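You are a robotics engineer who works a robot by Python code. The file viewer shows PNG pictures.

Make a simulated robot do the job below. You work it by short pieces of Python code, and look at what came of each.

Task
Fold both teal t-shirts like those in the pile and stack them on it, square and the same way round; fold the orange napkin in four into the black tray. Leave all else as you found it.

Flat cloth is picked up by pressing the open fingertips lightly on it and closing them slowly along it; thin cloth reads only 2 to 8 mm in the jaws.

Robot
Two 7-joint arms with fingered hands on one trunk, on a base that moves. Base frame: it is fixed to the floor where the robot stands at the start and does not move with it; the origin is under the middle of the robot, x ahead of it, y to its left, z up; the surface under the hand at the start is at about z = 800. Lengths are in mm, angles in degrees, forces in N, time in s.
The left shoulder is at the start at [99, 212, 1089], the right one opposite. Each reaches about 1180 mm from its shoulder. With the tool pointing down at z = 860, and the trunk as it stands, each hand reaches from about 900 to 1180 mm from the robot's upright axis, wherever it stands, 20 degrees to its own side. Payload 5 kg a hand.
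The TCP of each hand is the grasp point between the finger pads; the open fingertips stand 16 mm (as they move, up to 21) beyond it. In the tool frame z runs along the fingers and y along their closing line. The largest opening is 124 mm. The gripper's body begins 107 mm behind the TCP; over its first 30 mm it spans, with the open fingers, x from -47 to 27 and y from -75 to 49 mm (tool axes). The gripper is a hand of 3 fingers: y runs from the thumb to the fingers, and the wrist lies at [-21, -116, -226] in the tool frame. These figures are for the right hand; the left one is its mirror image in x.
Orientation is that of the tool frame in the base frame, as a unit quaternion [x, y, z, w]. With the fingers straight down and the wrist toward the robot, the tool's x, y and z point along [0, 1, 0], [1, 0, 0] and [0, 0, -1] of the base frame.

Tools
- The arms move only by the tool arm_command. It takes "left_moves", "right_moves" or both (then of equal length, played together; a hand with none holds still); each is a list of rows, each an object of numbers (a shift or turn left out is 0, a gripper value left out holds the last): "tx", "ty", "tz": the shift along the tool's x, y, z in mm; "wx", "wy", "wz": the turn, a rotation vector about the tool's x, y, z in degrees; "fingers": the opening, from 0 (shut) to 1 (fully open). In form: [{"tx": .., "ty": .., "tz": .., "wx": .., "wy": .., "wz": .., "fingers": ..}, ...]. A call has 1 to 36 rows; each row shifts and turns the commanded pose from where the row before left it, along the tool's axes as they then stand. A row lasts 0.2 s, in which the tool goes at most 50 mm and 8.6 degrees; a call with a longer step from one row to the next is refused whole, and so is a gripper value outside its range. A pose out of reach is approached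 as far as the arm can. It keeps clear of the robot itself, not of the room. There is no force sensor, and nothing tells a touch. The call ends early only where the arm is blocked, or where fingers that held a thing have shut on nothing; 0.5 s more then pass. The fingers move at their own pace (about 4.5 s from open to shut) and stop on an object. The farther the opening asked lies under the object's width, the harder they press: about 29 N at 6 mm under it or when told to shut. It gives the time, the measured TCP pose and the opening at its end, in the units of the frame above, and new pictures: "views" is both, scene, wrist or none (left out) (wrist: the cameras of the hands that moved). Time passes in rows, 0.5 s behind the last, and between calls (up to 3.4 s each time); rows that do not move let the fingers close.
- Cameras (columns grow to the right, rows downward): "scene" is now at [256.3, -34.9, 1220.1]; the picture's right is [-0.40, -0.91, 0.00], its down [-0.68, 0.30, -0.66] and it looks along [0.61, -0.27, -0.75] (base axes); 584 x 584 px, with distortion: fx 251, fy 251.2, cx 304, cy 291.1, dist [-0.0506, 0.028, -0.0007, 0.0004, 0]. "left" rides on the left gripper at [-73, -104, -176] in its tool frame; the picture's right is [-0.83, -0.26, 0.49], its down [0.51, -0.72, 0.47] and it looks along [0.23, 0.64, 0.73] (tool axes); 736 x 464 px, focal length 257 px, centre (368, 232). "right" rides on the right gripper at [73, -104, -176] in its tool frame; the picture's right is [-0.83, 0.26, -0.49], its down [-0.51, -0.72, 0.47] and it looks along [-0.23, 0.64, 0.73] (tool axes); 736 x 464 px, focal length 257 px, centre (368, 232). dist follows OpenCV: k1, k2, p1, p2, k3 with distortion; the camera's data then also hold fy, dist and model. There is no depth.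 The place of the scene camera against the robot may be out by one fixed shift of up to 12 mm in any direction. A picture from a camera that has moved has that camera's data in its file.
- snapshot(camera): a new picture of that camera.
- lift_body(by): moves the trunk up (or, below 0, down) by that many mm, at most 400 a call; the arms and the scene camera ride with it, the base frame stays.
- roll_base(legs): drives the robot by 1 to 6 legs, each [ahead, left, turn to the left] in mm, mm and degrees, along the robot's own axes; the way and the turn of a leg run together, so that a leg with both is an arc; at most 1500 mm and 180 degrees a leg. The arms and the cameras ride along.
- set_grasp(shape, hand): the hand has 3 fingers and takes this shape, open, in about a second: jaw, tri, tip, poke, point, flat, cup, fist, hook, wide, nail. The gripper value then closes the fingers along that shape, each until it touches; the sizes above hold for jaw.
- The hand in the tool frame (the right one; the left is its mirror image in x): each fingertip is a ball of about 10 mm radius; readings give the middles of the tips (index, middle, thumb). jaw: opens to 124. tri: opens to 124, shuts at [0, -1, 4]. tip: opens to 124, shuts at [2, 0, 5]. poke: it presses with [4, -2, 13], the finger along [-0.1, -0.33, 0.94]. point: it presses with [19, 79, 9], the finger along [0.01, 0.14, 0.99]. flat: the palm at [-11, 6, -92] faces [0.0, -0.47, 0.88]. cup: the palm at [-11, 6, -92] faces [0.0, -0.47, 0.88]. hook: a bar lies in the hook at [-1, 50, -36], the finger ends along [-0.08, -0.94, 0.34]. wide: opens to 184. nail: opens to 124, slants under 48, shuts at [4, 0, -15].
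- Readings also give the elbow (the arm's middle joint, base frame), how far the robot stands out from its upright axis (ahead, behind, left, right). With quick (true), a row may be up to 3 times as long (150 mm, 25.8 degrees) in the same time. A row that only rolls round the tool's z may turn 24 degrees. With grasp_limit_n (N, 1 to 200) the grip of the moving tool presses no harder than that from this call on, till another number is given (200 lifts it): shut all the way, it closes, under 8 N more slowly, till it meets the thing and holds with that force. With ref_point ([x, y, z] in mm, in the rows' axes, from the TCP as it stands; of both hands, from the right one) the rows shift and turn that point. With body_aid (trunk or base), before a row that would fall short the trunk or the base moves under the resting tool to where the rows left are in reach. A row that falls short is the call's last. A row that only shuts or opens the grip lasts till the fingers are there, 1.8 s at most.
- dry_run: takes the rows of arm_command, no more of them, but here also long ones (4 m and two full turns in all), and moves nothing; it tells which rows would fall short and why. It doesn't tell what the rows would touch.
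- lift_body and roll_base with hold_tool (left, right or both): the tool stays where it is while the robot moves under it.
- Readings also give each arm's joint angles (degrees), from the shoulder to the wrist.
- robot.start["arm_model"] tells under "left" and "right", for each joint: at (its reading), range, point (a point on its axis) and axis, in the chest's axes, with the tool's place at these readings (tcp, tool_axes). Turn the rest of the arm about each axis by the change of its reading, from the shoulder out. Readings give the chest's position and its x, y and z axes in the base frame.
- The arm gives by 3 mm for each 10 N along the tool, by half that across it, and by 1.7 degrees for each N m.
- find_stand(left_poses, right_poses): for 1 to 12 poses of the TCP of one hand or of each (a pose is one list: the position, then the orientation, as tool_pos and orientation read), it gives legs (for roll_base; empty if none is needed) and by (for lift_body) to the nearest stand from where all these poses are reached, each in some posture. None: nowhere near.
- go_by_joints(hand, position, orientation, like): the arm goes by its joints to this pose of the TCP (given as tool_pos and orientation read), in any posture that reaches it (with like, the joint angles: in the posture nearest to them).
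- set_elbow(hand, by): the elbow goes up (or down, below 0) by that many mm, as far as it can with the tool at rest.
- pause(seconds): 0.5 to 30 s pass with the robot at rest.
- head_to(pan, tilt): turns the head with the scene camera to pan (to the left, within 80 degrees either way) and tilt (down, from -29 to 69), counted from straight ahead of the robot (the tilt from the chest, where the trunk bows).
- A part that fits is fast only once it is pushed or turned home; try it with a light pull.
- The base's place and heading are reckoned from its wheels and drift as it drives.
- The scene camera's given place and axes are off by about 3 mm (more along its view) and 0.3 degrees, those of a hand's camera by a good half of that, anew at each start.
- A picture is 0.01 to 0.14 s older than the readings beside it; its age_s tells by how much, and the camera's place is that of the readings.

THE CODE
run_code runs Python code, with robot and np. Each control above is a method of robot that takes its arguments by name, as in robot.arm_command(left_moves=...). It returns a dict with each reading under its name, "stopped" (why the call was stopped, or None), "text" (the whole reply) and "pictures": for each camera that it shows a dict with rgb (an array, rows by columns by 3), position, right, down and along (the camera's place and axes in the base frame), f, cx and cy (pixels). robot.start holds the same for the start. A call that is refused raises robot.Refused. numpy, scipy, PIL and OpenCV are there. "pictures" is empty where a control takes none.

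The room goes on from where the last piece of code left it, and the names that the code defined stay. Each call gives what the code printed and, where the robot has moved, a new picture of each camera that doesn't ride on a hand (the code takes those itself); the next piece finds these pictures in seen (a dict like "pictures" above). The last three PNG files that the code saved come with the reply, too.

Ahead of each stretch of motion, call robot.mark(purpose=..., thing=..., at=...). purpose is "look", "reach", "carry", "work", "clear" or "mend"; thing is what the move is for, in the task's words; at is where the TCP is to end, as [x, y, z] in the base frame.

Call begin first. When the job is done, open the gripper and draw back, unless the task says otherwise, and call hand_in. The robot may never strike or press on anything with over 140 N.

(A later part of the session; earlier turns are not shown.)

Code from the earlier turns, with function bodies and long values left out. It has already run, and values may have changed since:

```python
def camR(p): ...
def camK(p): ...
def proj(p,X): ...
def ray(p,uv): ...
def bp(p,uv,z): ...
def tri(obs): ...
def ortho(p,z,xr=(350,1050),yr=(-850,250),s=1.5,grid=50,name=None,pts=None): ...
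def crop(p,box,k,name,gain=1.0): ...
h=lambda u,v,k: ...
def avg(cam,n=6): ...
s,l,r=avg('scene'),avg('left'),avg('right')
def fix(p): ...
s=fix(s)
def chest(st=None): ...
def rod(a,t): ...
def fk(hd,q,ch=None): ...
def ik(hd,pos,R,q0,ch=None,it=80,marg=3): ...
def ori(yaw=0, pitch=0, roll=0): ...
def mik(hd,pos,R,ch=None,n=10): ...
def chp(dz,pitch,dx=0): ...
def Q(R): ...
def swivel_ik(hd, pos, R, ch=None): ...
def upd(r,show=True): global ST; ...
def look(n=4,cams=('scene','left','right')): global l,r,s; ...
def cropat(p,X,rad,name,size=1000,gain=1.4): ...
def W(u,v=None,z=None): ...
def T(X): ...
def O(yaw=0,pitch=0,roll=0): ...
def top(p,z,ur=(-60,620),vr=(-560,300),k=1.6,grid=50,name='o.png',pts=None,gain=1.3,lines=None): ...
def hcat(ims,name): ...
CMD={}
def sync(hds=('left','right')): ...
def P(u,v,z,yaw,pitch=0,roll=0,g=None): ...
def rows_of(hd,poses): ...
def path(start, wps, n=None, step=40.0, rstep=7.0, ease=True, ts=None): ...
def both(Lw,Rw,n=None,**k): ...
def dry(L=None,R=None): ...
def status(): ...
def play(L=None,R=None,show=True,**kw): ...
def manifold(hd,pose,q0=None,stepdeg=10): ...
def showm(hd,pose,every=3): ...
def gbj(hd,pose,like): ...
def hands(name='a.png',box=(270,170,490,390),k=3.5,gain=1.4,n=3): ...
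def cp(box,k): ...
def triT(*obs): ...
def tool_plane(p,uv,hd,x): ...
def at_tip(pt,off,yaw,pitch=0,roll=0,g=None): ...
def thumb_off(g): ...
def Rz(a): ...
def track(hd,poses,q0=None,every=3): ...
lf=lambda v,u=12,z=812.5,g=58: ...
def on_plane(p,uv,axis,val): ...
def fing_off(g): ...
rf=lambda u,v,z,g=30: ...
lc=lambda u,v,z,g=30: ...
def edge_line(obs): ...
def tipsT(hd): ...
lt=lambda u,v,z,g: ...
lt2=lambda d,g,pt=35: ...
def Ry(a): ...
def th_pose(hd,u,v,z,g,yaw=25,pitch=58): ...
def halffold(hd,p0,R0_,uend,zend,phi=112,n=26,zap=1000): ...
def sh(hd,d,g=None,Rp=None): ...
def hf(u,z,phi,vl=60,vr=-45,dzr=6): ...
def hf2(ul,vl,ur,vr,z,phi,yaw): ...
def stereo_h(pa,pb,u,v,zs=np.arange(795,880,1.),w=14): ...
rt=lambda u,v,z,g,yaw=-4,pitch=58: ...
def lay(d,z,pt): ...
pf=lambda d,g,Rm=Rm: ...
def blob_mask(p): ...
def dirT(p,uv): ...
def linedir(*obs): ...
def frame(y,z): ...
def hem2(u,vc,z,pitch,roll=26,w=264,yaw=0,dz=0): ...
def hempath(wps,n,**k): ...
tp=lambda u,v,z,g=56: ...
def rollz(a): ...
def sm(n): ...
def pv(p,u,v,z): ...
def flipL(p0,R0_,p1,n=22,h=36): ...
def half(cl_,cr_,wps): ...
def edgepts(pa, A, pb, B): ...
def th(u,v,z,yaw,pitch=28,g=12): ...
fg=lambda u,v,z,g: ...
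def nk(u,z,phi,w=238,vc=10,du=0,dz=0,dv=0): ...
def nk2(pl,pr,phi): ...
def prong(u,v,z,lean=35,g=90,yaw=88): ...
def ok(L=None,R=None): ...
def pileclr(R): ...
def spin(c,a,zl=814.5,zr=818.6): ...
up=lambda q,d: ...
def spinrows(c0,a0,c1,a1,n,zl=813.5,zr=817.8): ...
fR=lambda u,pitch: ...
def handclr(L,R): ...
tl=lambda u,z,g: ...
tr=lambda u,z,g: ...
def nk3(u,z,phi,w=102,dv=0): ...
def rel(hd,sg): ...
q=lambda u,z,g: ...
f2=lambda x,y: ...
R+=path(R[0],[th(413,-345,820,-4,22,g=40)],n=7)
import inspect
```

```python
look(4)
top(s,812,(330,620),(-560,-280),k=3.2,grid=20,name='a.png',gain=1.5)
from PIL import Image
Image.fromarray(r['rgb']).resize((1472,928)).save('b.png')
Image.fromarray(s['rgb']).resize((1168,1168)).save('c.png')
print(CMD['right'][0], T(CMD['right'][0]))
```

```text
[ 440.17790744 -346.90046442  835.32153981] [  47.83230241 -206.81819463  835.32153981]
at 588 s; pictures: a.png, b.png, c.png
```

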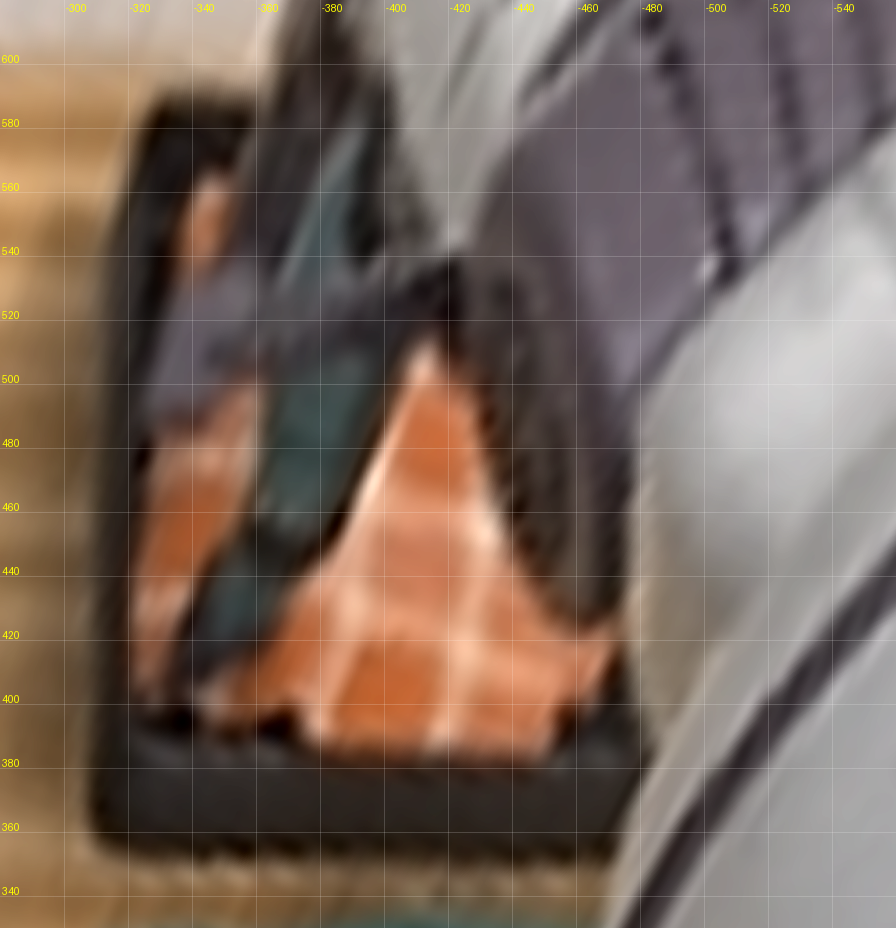

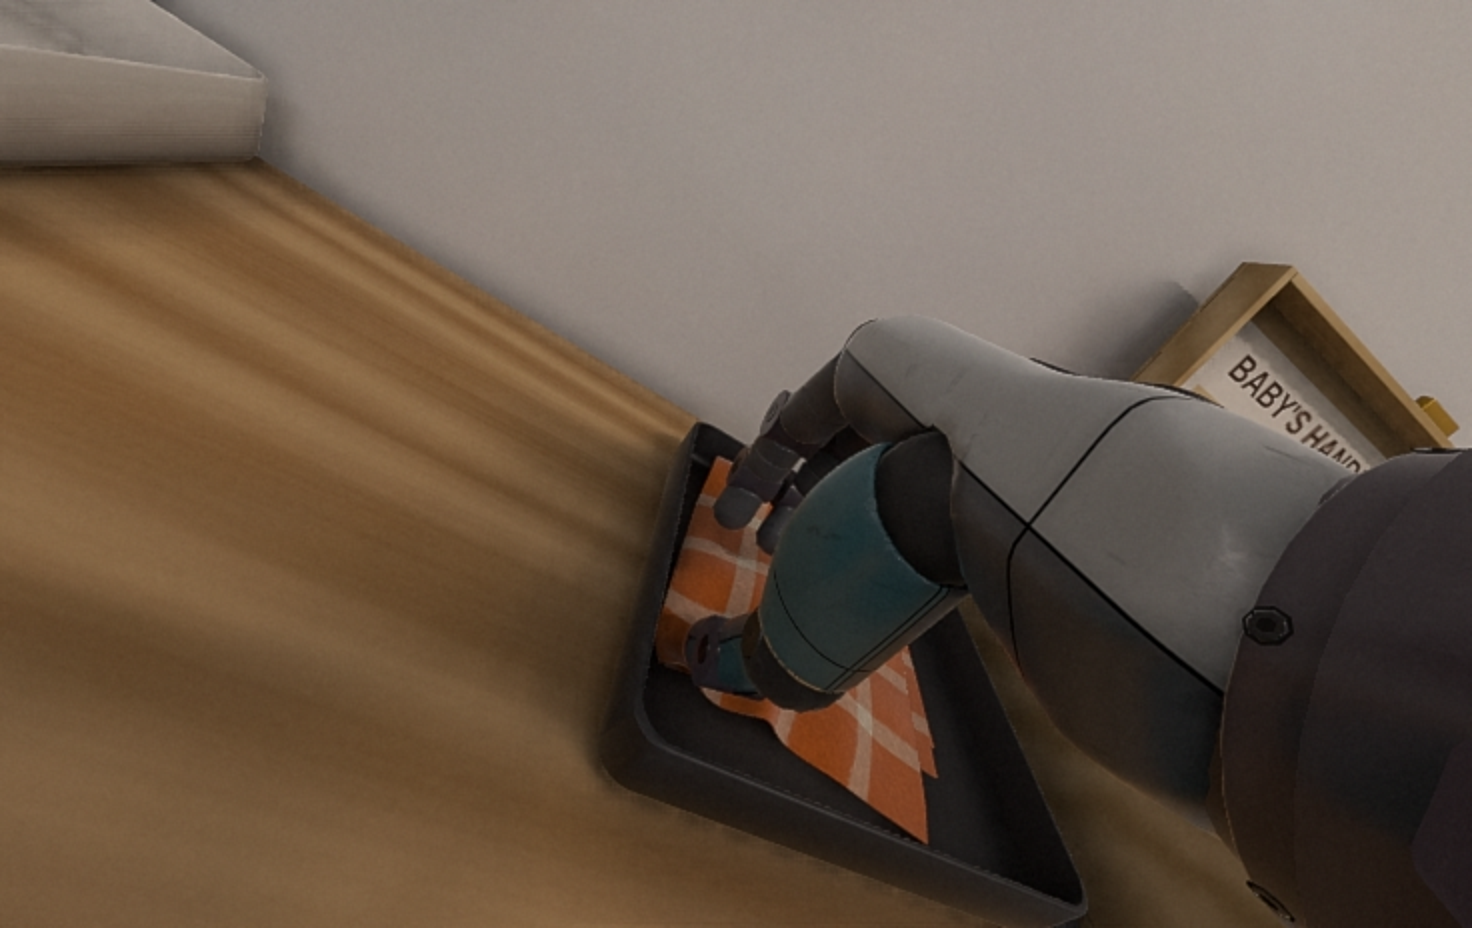

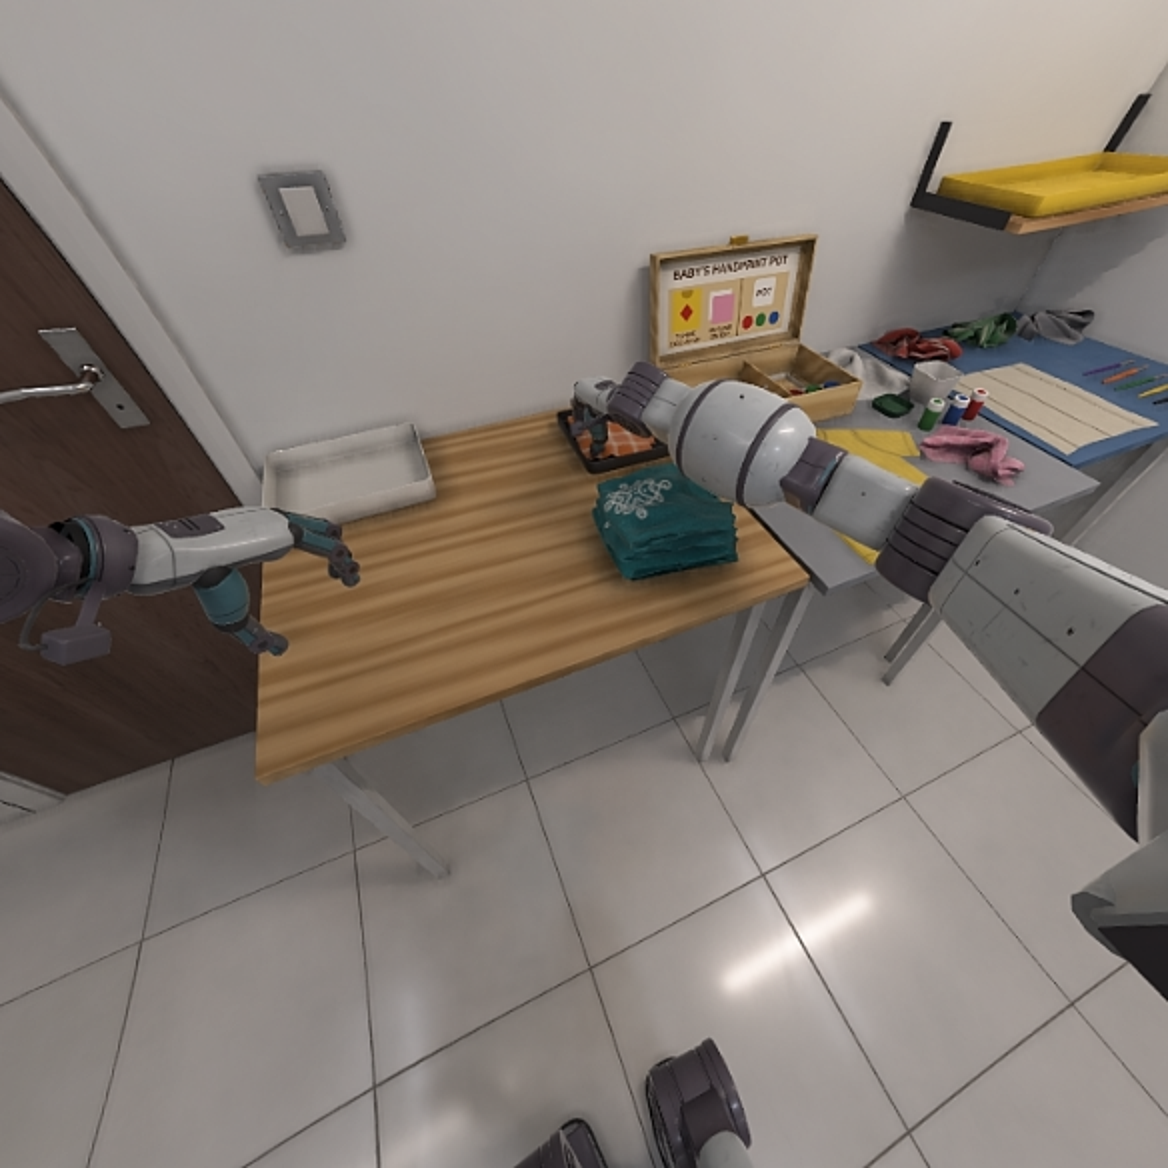

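```python
top(r,812,(340,600),(-540,-290),k=3.6,grid=20,name='a.png',gain=2.0)
crop(r,(290,190,560,464),4,'b.png',2.0)
print(T(l['position']), T(r['position']))
cropat(l,W([463,-414,812]),150,'c.png',size=900,gain=1.5)
status()
```

```text
[ -46.12185048  197.42194637 1096.        ] [ 282.74849771 -264.80569677  962.7       ]
c.png (301, 81, 409, 189) 8.333333333333334
  left [ 89.7 130.2 940.5] err [-0.3  0.2  0.5] [-0.2  0.2  0.1] gap 78.6 tips [[-7.7, 48.6, 5.0], [16.0, 49.9, 4.6], [-0.8, -50.8, 3.8]] q [82.0, 58.0, -58.0, 119.0, 75.0, -52.0, -1.0] elb [-264.  603. 1087.]
  right [ 440.2 -347.9  838.6] err [-0.  -1.   3.3] [-0.  -0.1  0.2] gap 41.5 tips [[10.5, 29.3, 4.8], [-15.7, 29.1, 5.3], [0.2, -32.1, 4.2]] q [82.0, 40.0, -55.0, 70.0, 25.0, -40.0, 44.0] elb [-173. -496. 1023.]
at 588 s; pictures: a.png, b.png, c.png
```

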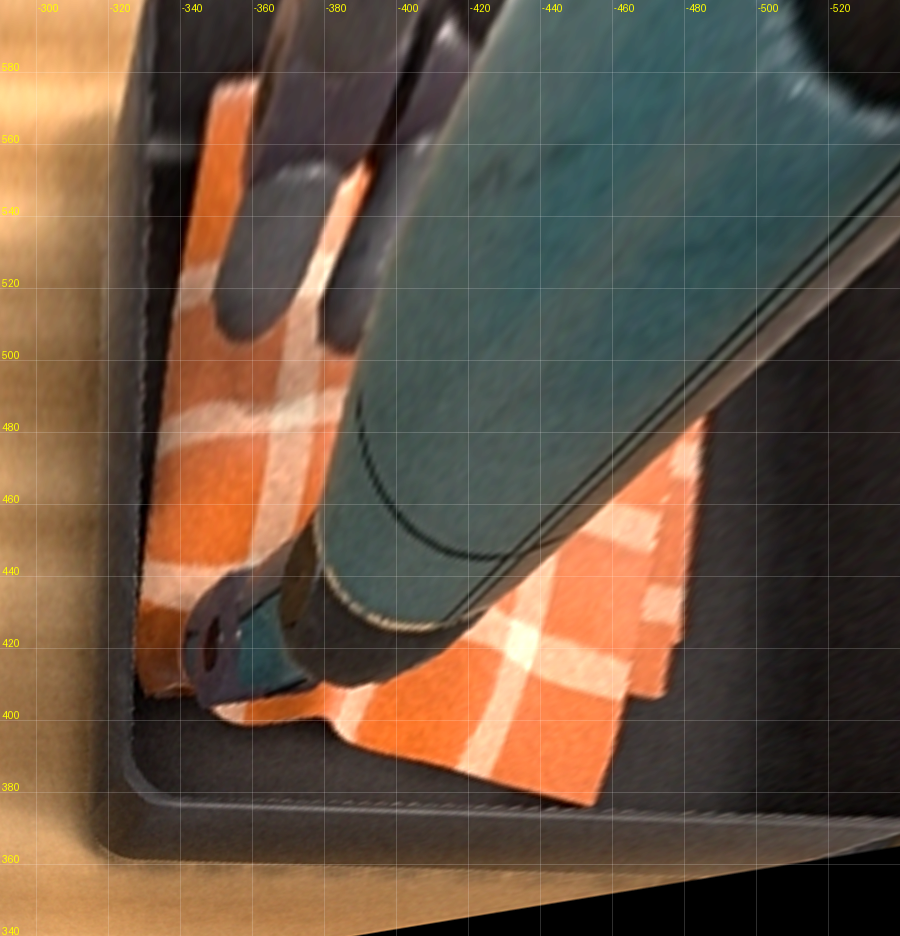

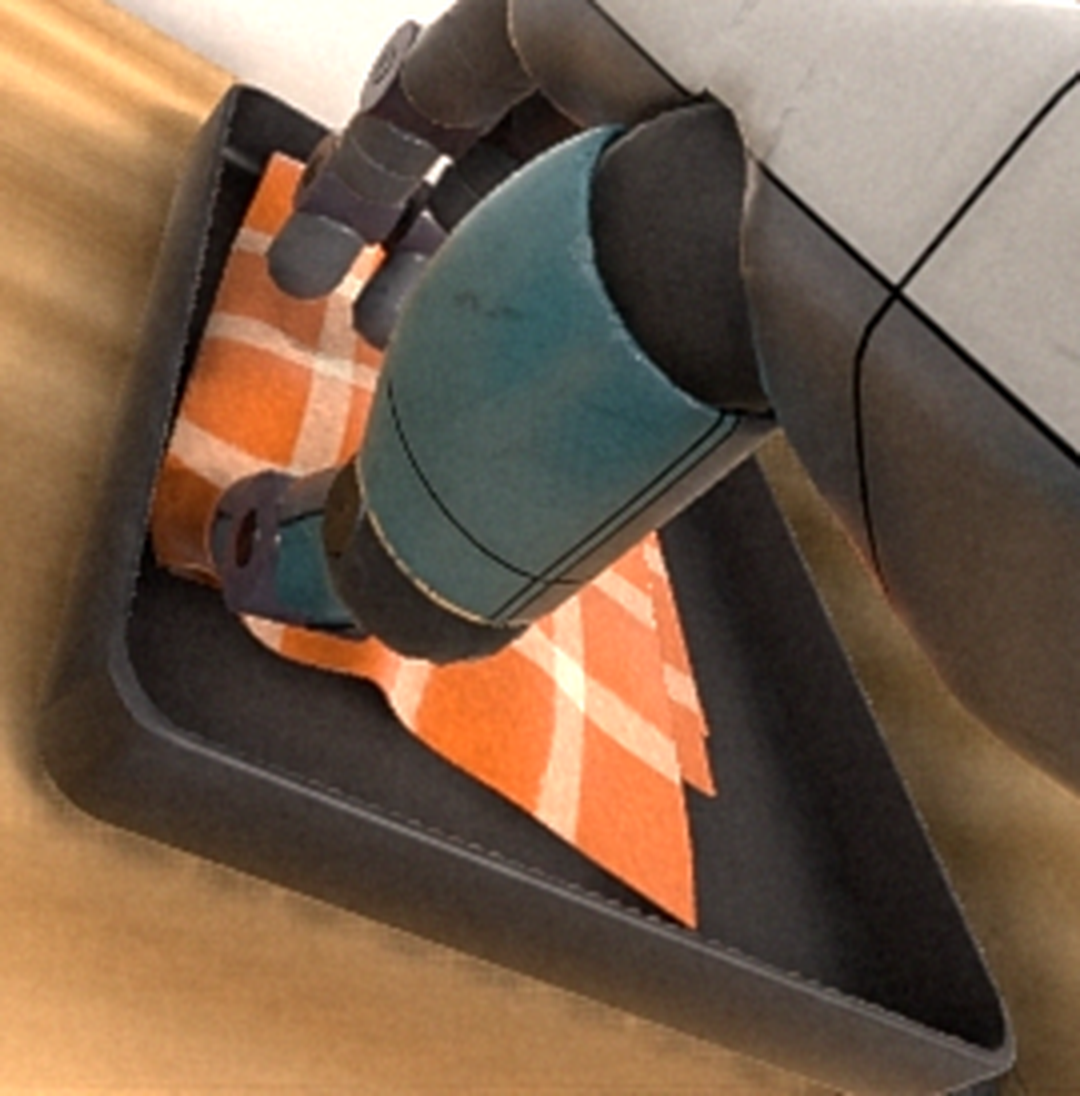

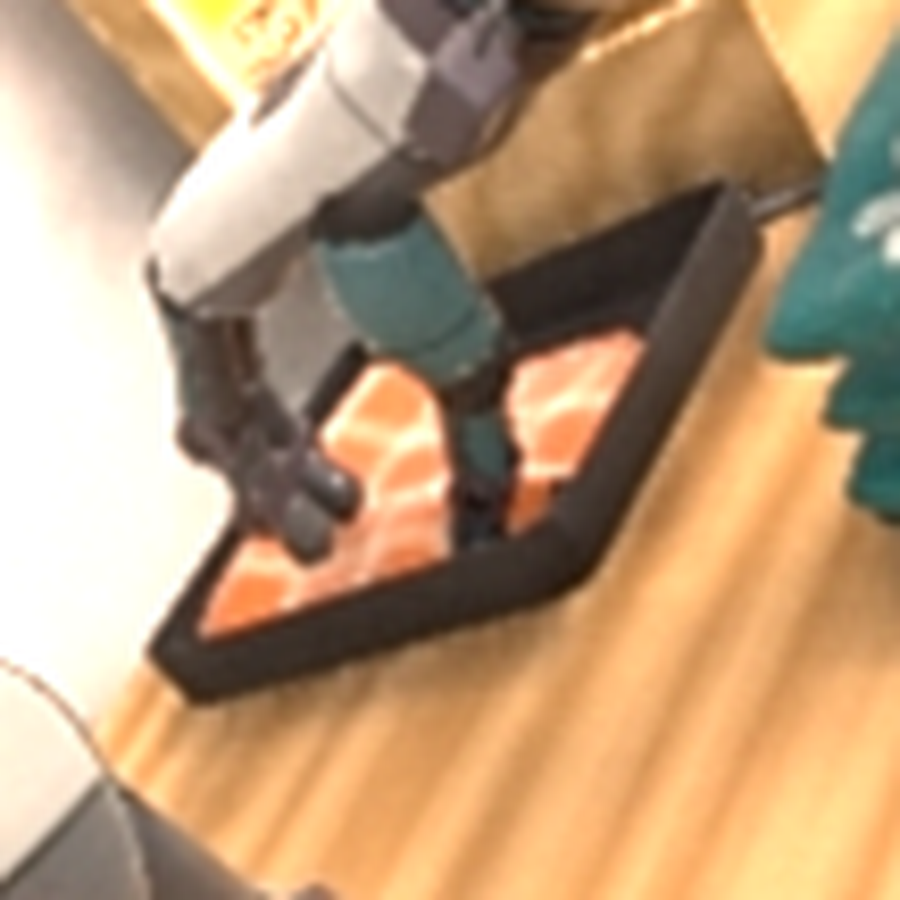

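```python
e=th(429,-352,821.8,-4,22,g=40)
R=path(CMD['right'],[e],n=5)
if ok(None,R):
    robot.mark(purpose='work',thing='orange napkin',at=W(e[0]).round().tolist())
    play(None,R)
look(4)
top(r,812,(340,600),(-540,-290),k=3.6,grid=20,name='a.png',gain=2.0)
crop(r,(290,190,560,464),4,'b.png',2.0)
cropat(l,W([463,-414,812]),150,'c.png',size=900,gain=1.3)
```

```text
ok step 0.1
t 589.9
  left [ 89.9 130.1 940.3] err [-0.1  0.1  0.3] [-0.2  0.2  0.1] gap 78.6 tips [[-7.7, 48.6, 5.0], [16.0, 49.9, 4.6], [-0.8, -50.8, 3.8]] q [82.0, 58.0, -58.0, 119.0, 75.0, -52.0, -1.0] elb [-264.  603. 1087.]
  right [ 456.  -353.4  838.6] err [-0.2  0.5  1.5] [ 0.1 -0.1  0. ] gap 41.6 tips [[10.5, 29.3, 4.8], [-15.7, 29.1, 5.3], [0.0, -31.5, 3.3]] q [83.0, 38.0, -55.0, 67.0, 26.0, -38.0, 42.0] elb [-161. -486. 1027.]
c.png (301, 81, 409, 189) 8.333333333333334
at 590 s; pictures: scene, a.png, b.png, c.png
```

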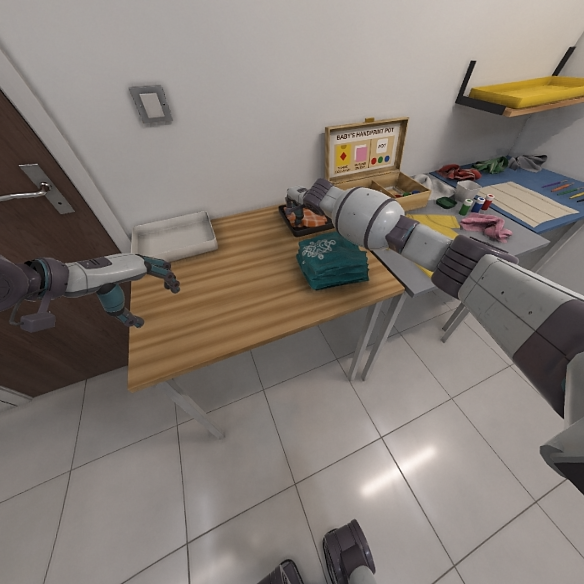

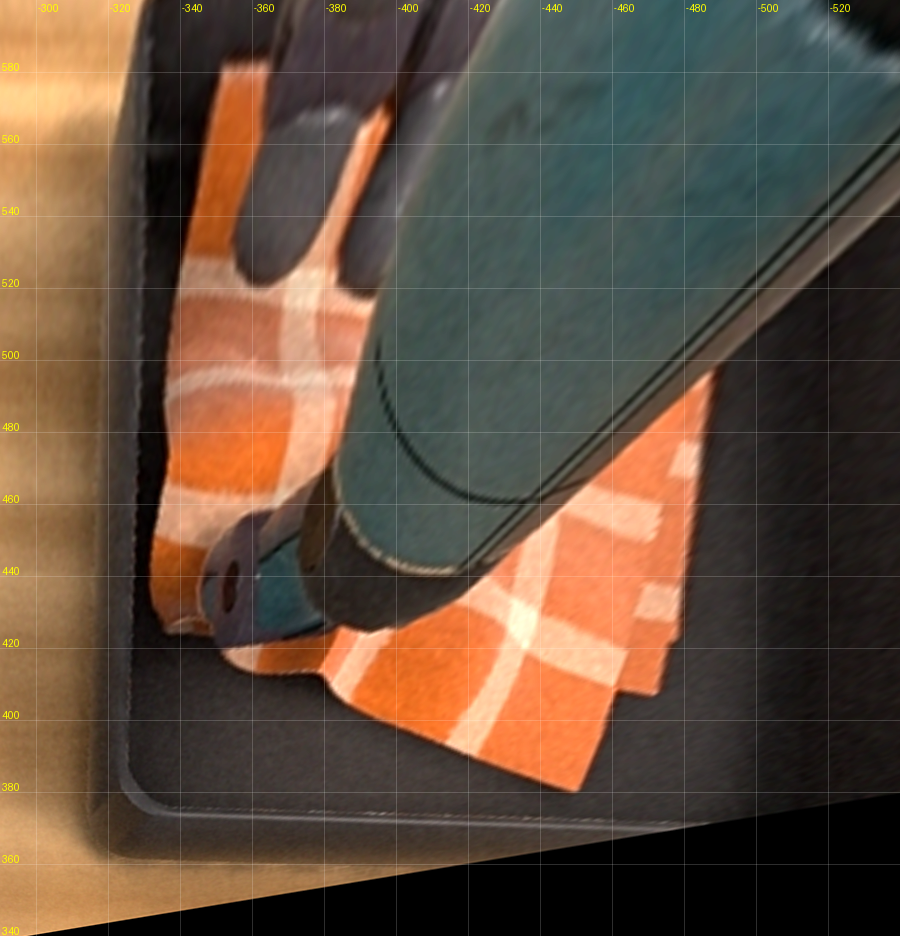

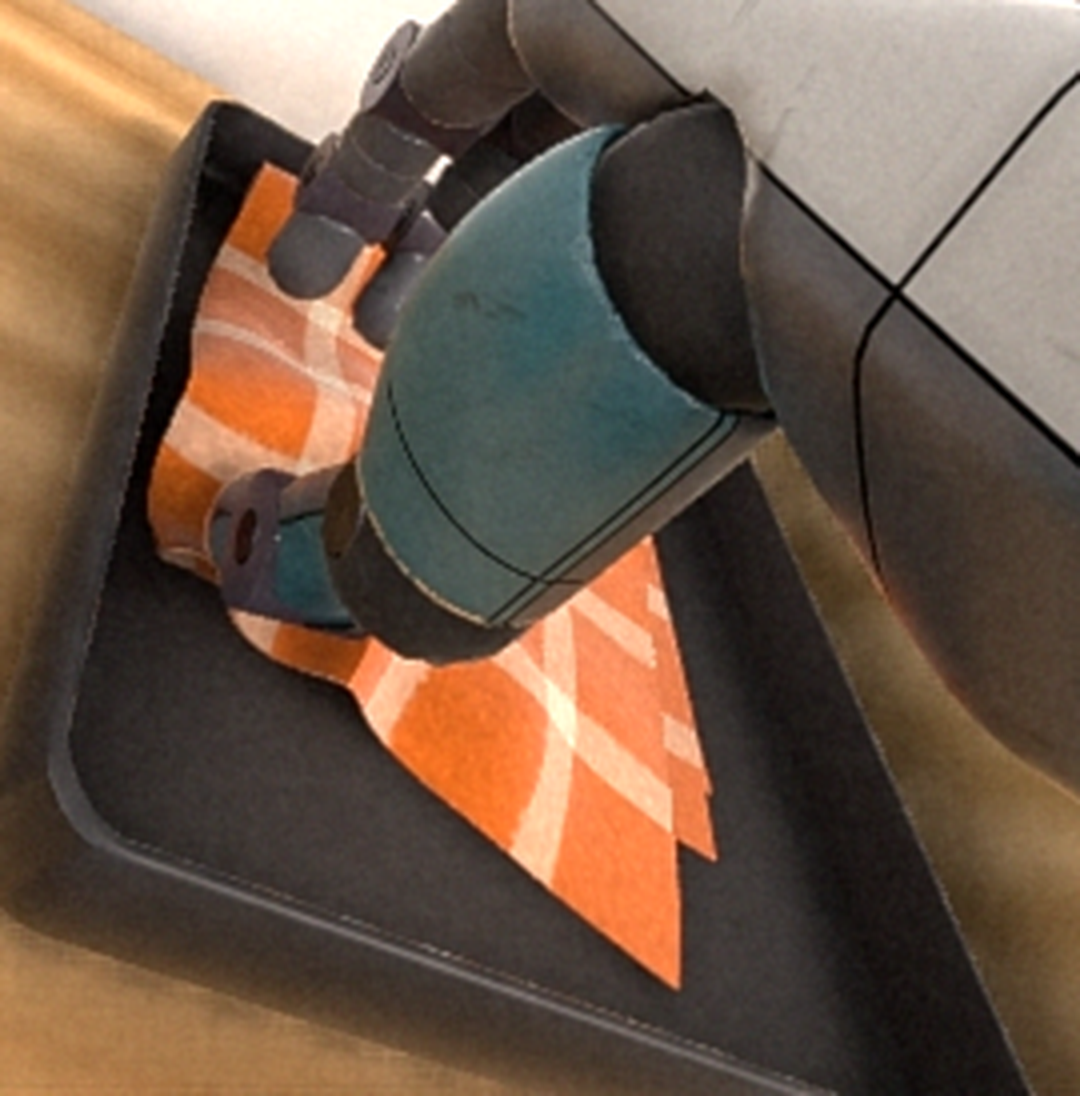

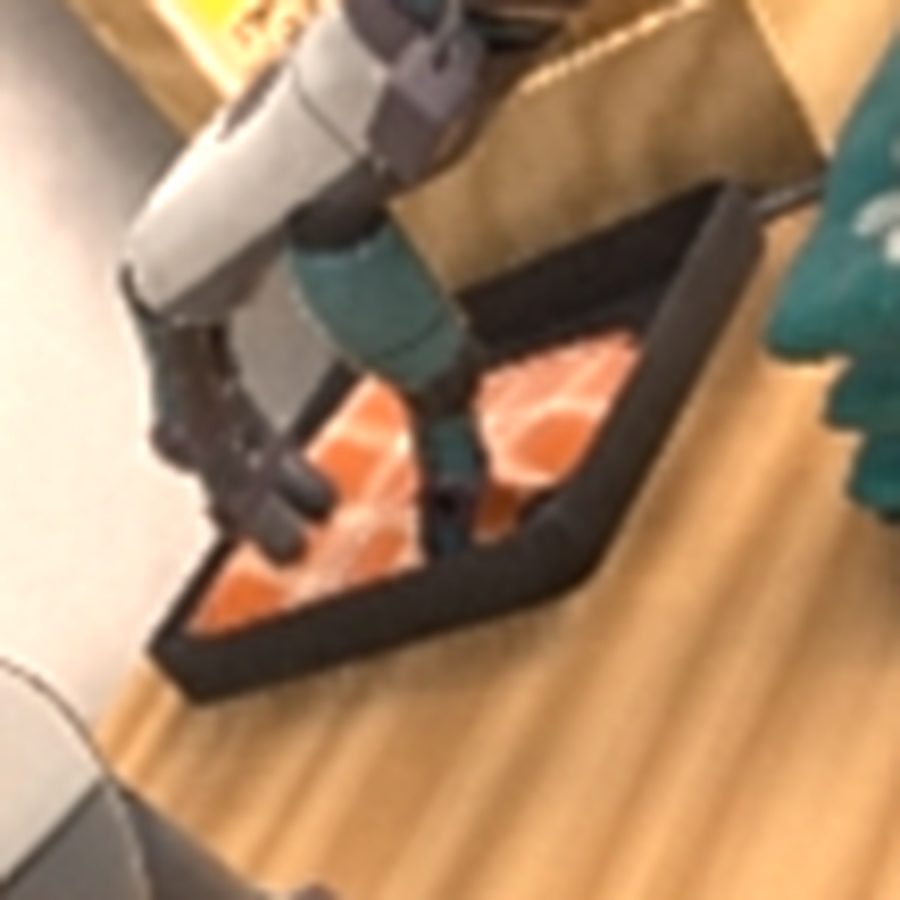

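```python
w1=th(428,-354,840,-4,22,g=40); e=th(396,-438,850,-4,14,g=40)
R=path(CMD['right'],[w1,th(415,-390,854,-4,18,g=40),e],n=8)
print(pileclr(R))
if ok(None,R):
    robot.mark(purpose='reach',thing='orange napkin',at=W(e[0]).round().tolist())
    play(None,R)
look(4)
top(r,812,(340,600),(-540,-290),k=3.6,grid=20,name='a.png',gain=2.0)
crop(r,(240,170,510,444),4,'b.png',2.0)
cropat(l,W([463,-414,812]),150,'c.png',size=900,gain=1.3)
```

```text
43
ok step 0.4
t 592.0
  left [ 90.2 130.1 940. ] err [0.2 0.1 0. ] [-0.2  0.2  0.1] gap 78.6 tips [[-7.7, 48.6, 5.0], [16.0, 49.9, 4.6], [-0.8, -50.8, 3.8]] q [82.0, 59.0, -58.0, 119.0, 75.0, -52.0, -1.0] elb [-264.  603. 1086.]
  right [ 426.2 -440.5  861.8] err [ 1.1 -0.5  0.4] [-0.  -0.3  0. ] gap 41.4 tips [[10.5, 29.3, 4.8], [-15.7, 29.1, 5.3], [0.0, -31.5, 3.3]] q [87.0, 45.0, -57.0, 66.0, 45.0, -42.0, 28.0] elb [-178. -529. 1065.]
c.png (301, 81, 409, 189) 8.333333333333334
at 592 s; pictures: scene, a.png, b.png, c.png
```

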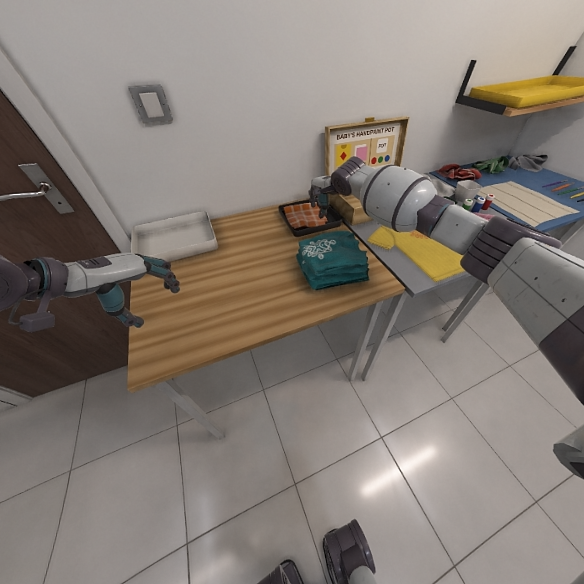

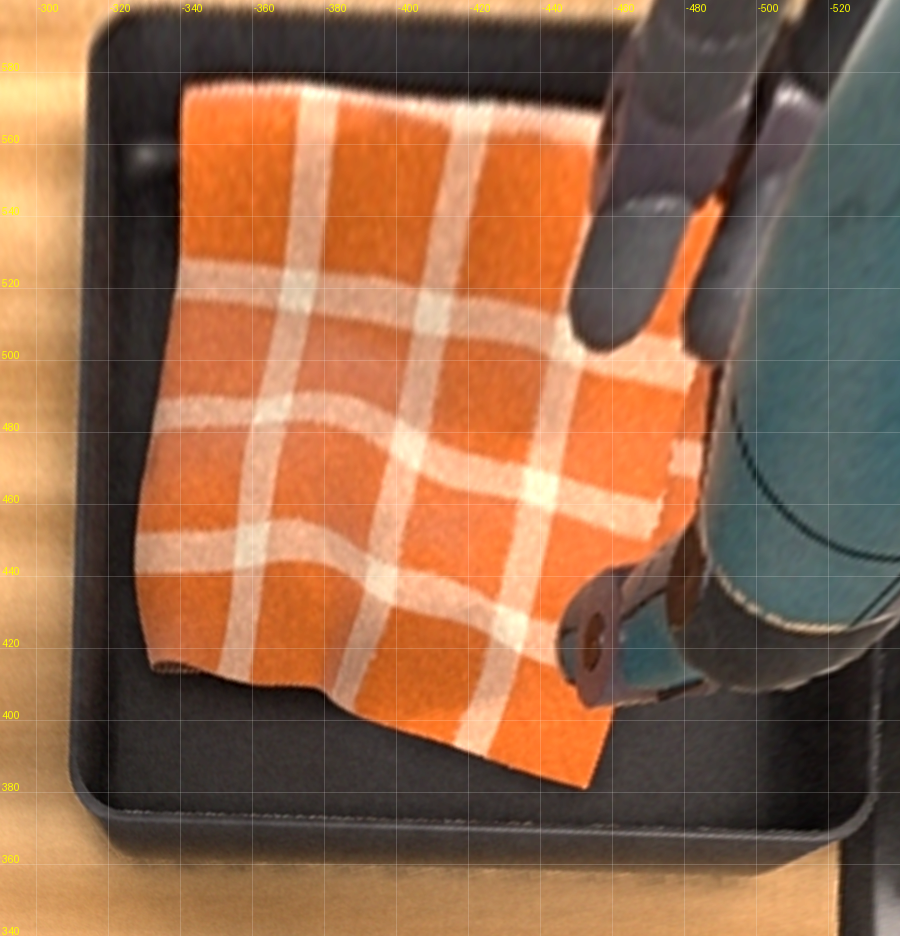

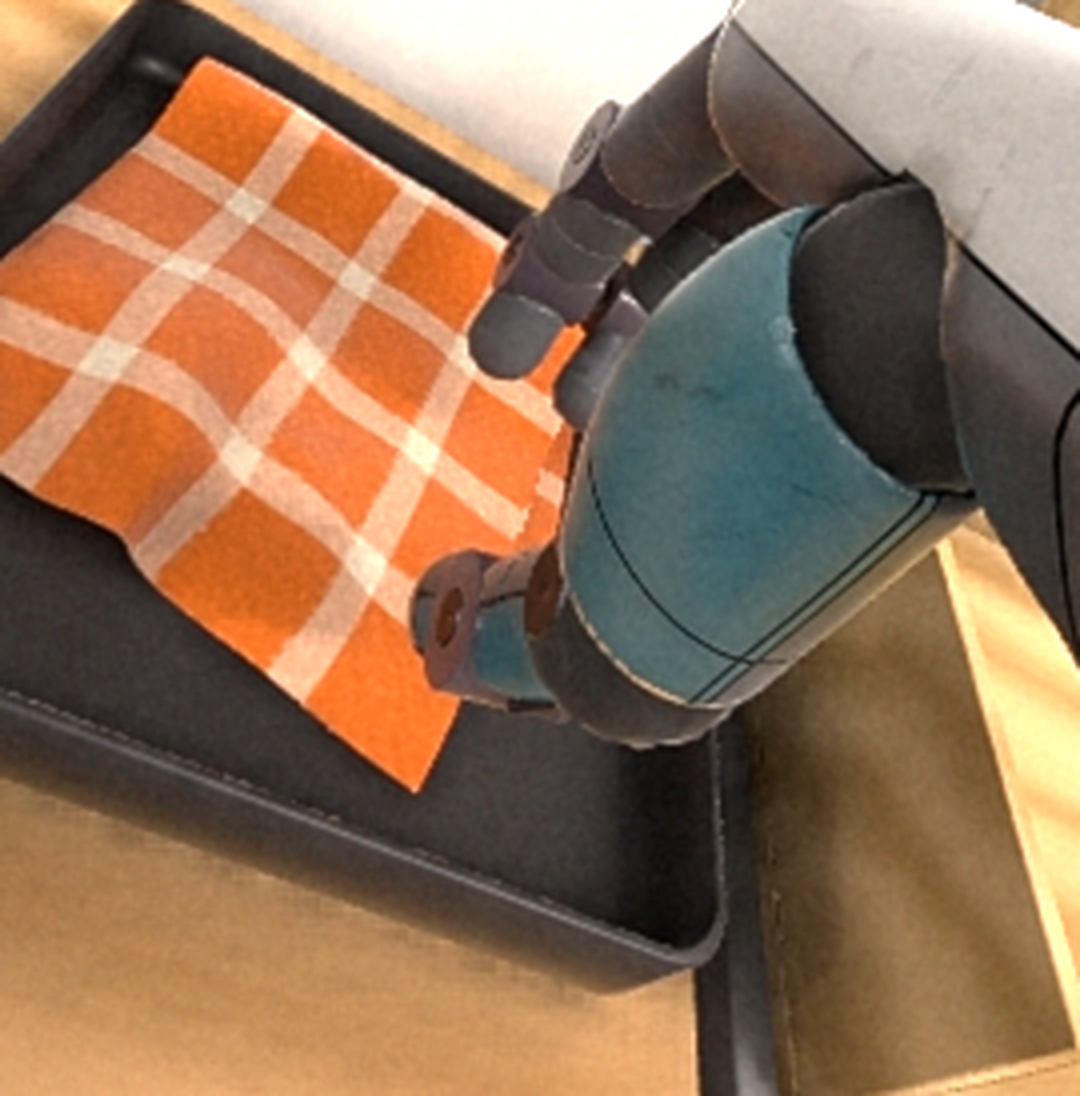

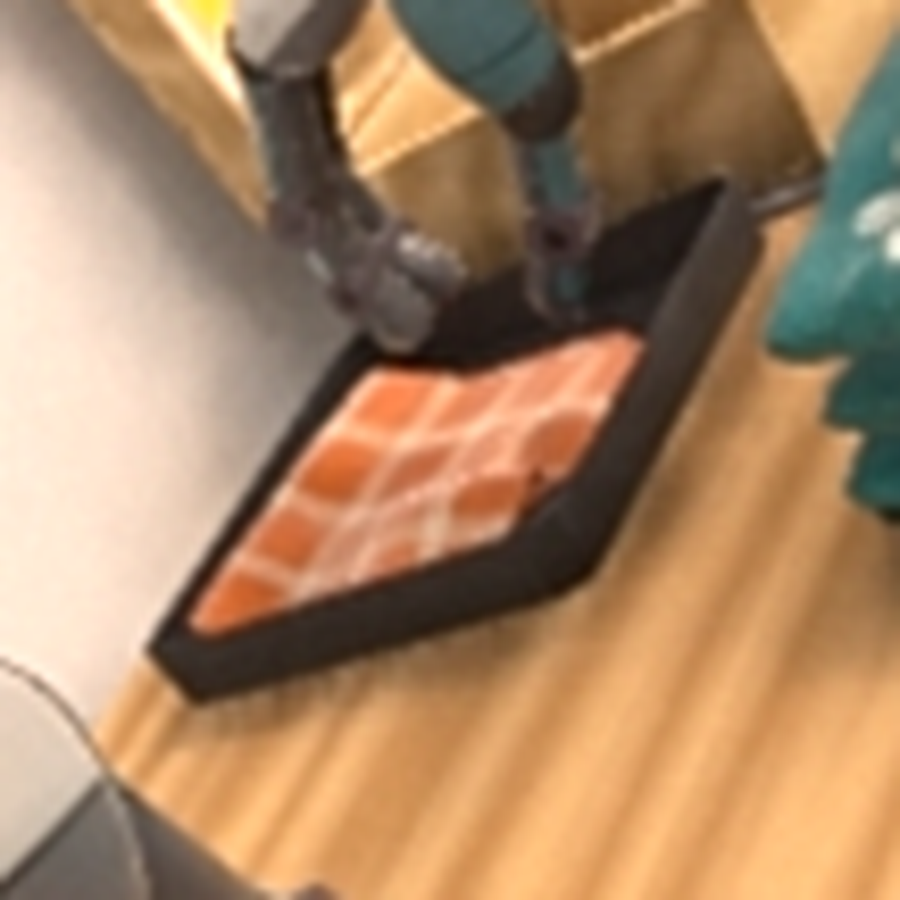

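```python
r_h=r
def rp(u,v,z=812,p=None): return proj(p or r_h,W([u,v,z]))
def lp(x,y): return np.array([301+x/8.3333,81+y/8.3333])
print('farleft',triT((r,rp(577,-341)),(l,lp(193,622))))
print('stripe1 crease',triT((r,rp(576,-379)),(l,lp(232,555))))
print('stripe2 crease',triT((r,rp(571,-422)),(l,lp(283,493))))
print('x 1/2', triT((r,rp(520,-372)),(l,lp(305,568))))
print('x ridge', triT((r,rp(437,-396)),(l,lp(437,470))))
look(8,('scene',))
top(s,812,(340,600),(-540,-290),k=3.6,grid=20,name='a.png',gain=1.4)
top(l,812,(340,600),(-540,-290),k=3.6,grid=20,name='b.png',gain=1.2)
print(T(r['position']),T(s['position']))
```

```text
farleft (array([ 556.7, -342.7,  821.7]), [2.8, 1.1])
stripe1 crease (array([ 554. , -378.1,  823.6]), [2.3, 0.9])
stripe2 crease (array([ 552.7, -419. ,  820.7]), [2.5, 1.0])
x 1/2 (array([ 520.3, -372.4,  810.2]), [1.1, 0.4])
x ridge (array([ 446. , -392.6,  814.4]), [10.3, 3.2])
[ 286.9115943  -358.46448507 1006.9       ] [-354.58408338  -32.05044868 1367.19122374]
at 592 s; pictures: a.png, b.png
```

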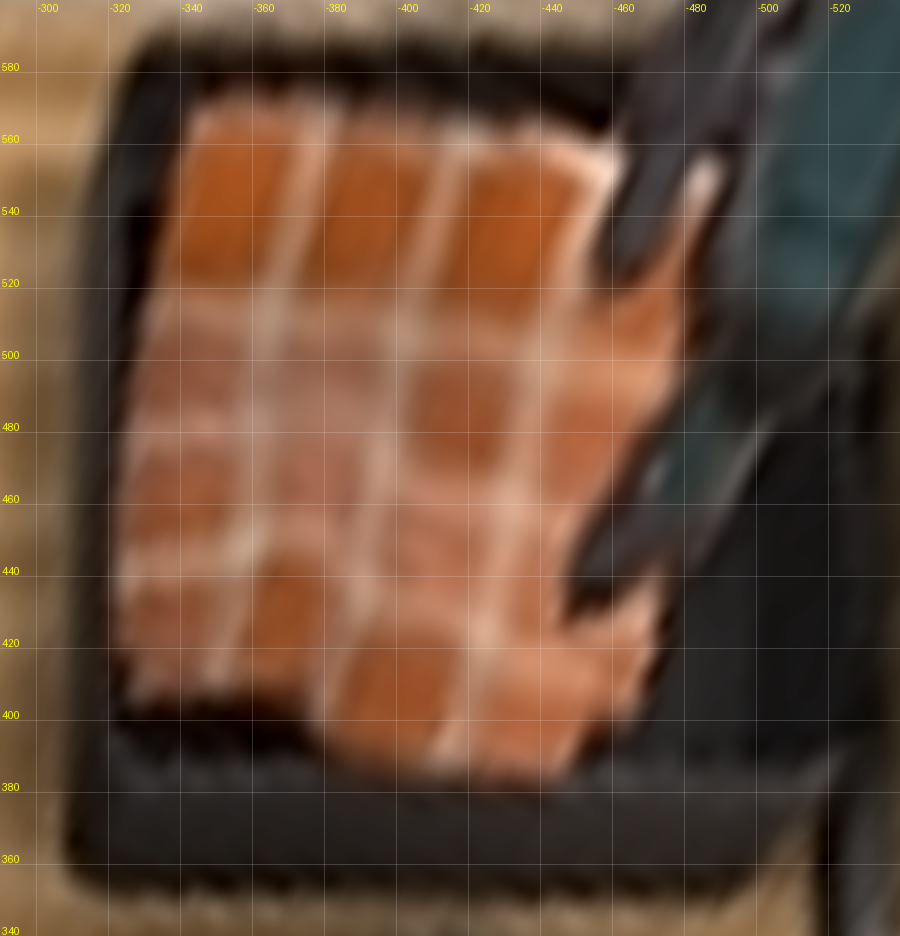

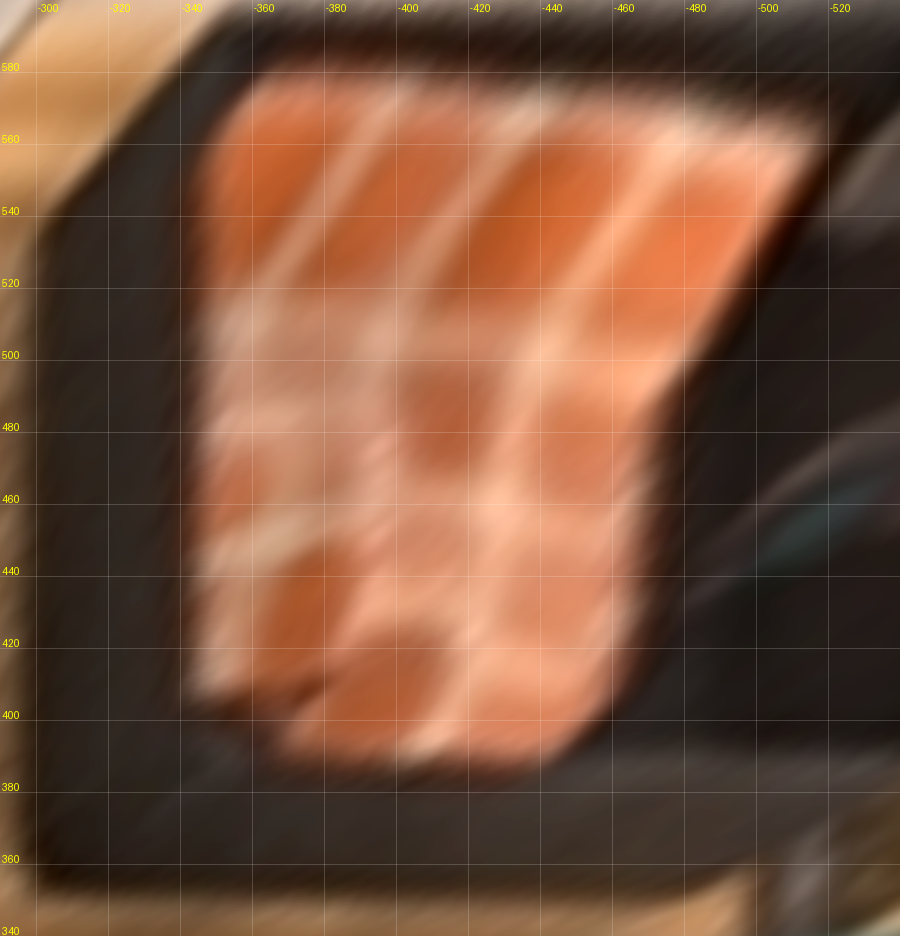

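```python
a=th(397,-435,834,-4,11,g=14); b=th(397,-435,821.3,-4,10,g=14)
R=path(CMD['right'],[a],n=6)+path(a,[b],n=4)+[b]
c=th(420,-453,822.0,-4,10,g=14)
R2=path(b,[c],n=7)
print(pileclr(R+R2))
if ok(None,R+R2):
    robot.mark(purpose='reach',thing='orange napkin',at=W(b[0]).round().tolist())
    rr=play(None,R)
look(4)
top(r,811,(340,600),(-540,-290),k=3.6,grid=20,name='a.png',gain=2.0)
crop(r,(240,170,510,444),4,'b.png',2.0)
```

```text
49
ok step 0.1
t 594.4
  left [ 89.9 130.1 940.2] err [-0.1  0.1  0.2] [-0.2  0.2  0.1] gap 78.6 tips [[-7.7, 48.6, 5.0], [16.0, 49.9, 4.6], [-0.8, -50.8, 3.8]] q [82.0, 59.0, -58.0, 119.0, 75.0, -52.0, -1.0] elb [-264.  603. 1086.]
  right [ 414.5 -436.4  829.2] err [ 0.5 -0.2  0.8] [0.1 0.2 0.1] gap 14.4 tips [[7.7, 16.6, 5.5], [-15.7, 16.2, 4.7], [0.1, -17.1, 2.8]] q [86.0, 44.0, -57.0, 64.0, 47.0, -45.0, 26.0] elb [-175. -522. 1058.]
at 594 s; pictures: scene, a.png, b.png
```

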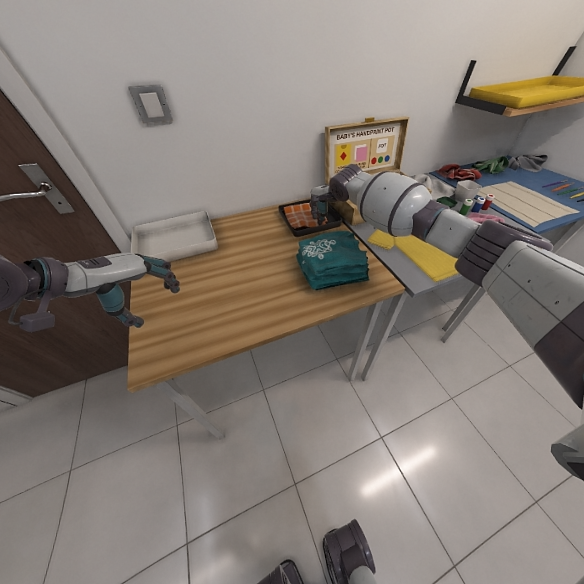

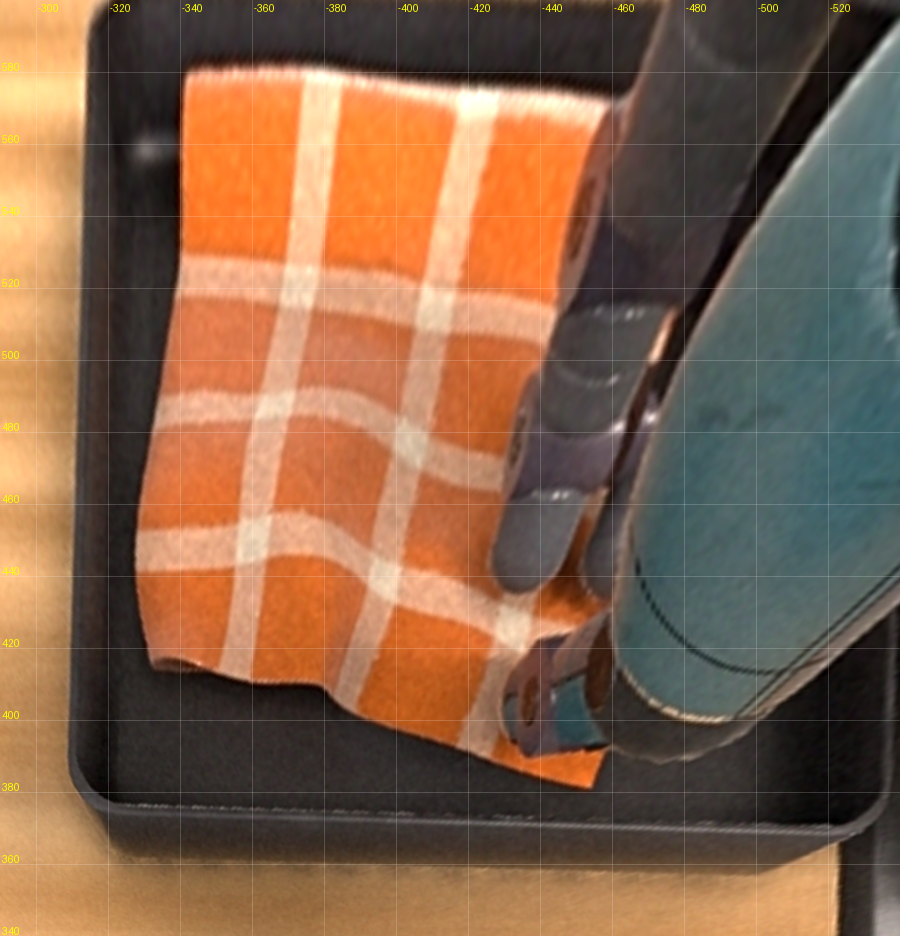

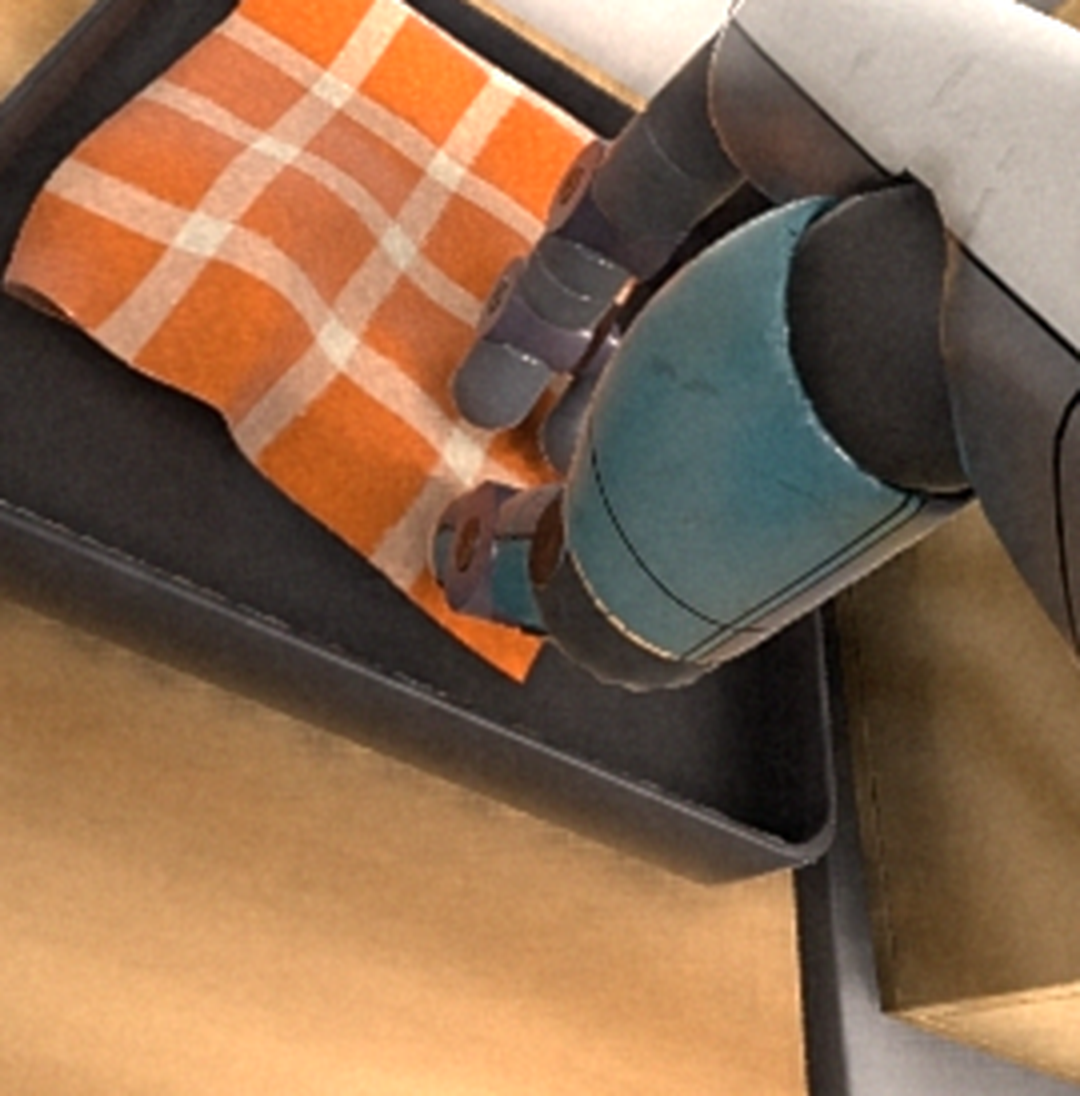

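```python
b2=th(397,-435,819.8,-4,10,g=14); c=th(420,-454,820.3,-4,10,g=14)
R2=[b2,b2]+path(b2,[c],n=7)
if ok(None,R2):
    robot.mark(purpose='work',thing='orange napkin',at=W(c[0]).round().tolist())
    rr=play(None,R2)
look(4)
top(r,811,(340,600),(-540,-290),k=3.6,grid=20,name='a.png',gain=2.0)
crop(r,(210,140,510,444),3.6,'b.png',2.0)
cropat(l,W([463,-414,812]),150,'c.png',size=900,gain=1.2)
```

```text
ok step 0.11
t 596.6
  left [ 89.7 130.3 940.2] err [-0.3  0.3  0.2] [-0.2  0.2  0.1] gap 78.6 tips [[-7.7, 48.6, 5.0], [16.0, 49.9, 4.6], [-0.8, -50.8, 3.8]] q [82.0, 58.0, -58.0, 119.0, 75.0, -52.0, -1.0] elb [-264.  603. 1086.]
  right [ 437.3 -455.5  829.6] err [ 0.3 -0.3  2.2] [-0.   0.3  0.1] gap 13.6 tips [[7.7, 16.6, 5.5], [-15.7, 16.2, 4.7], [0.6, -19.1, 3.7]] q [89.0, 41.0, -58.0, 56.0, 52.0, -42.0, 20.0] elb [-155. -505. 1067.]
c.png (301, 81, 409, 189) 8.333333333333334
at 597 s; pictures: scene, a.png, b.png, c.png
```

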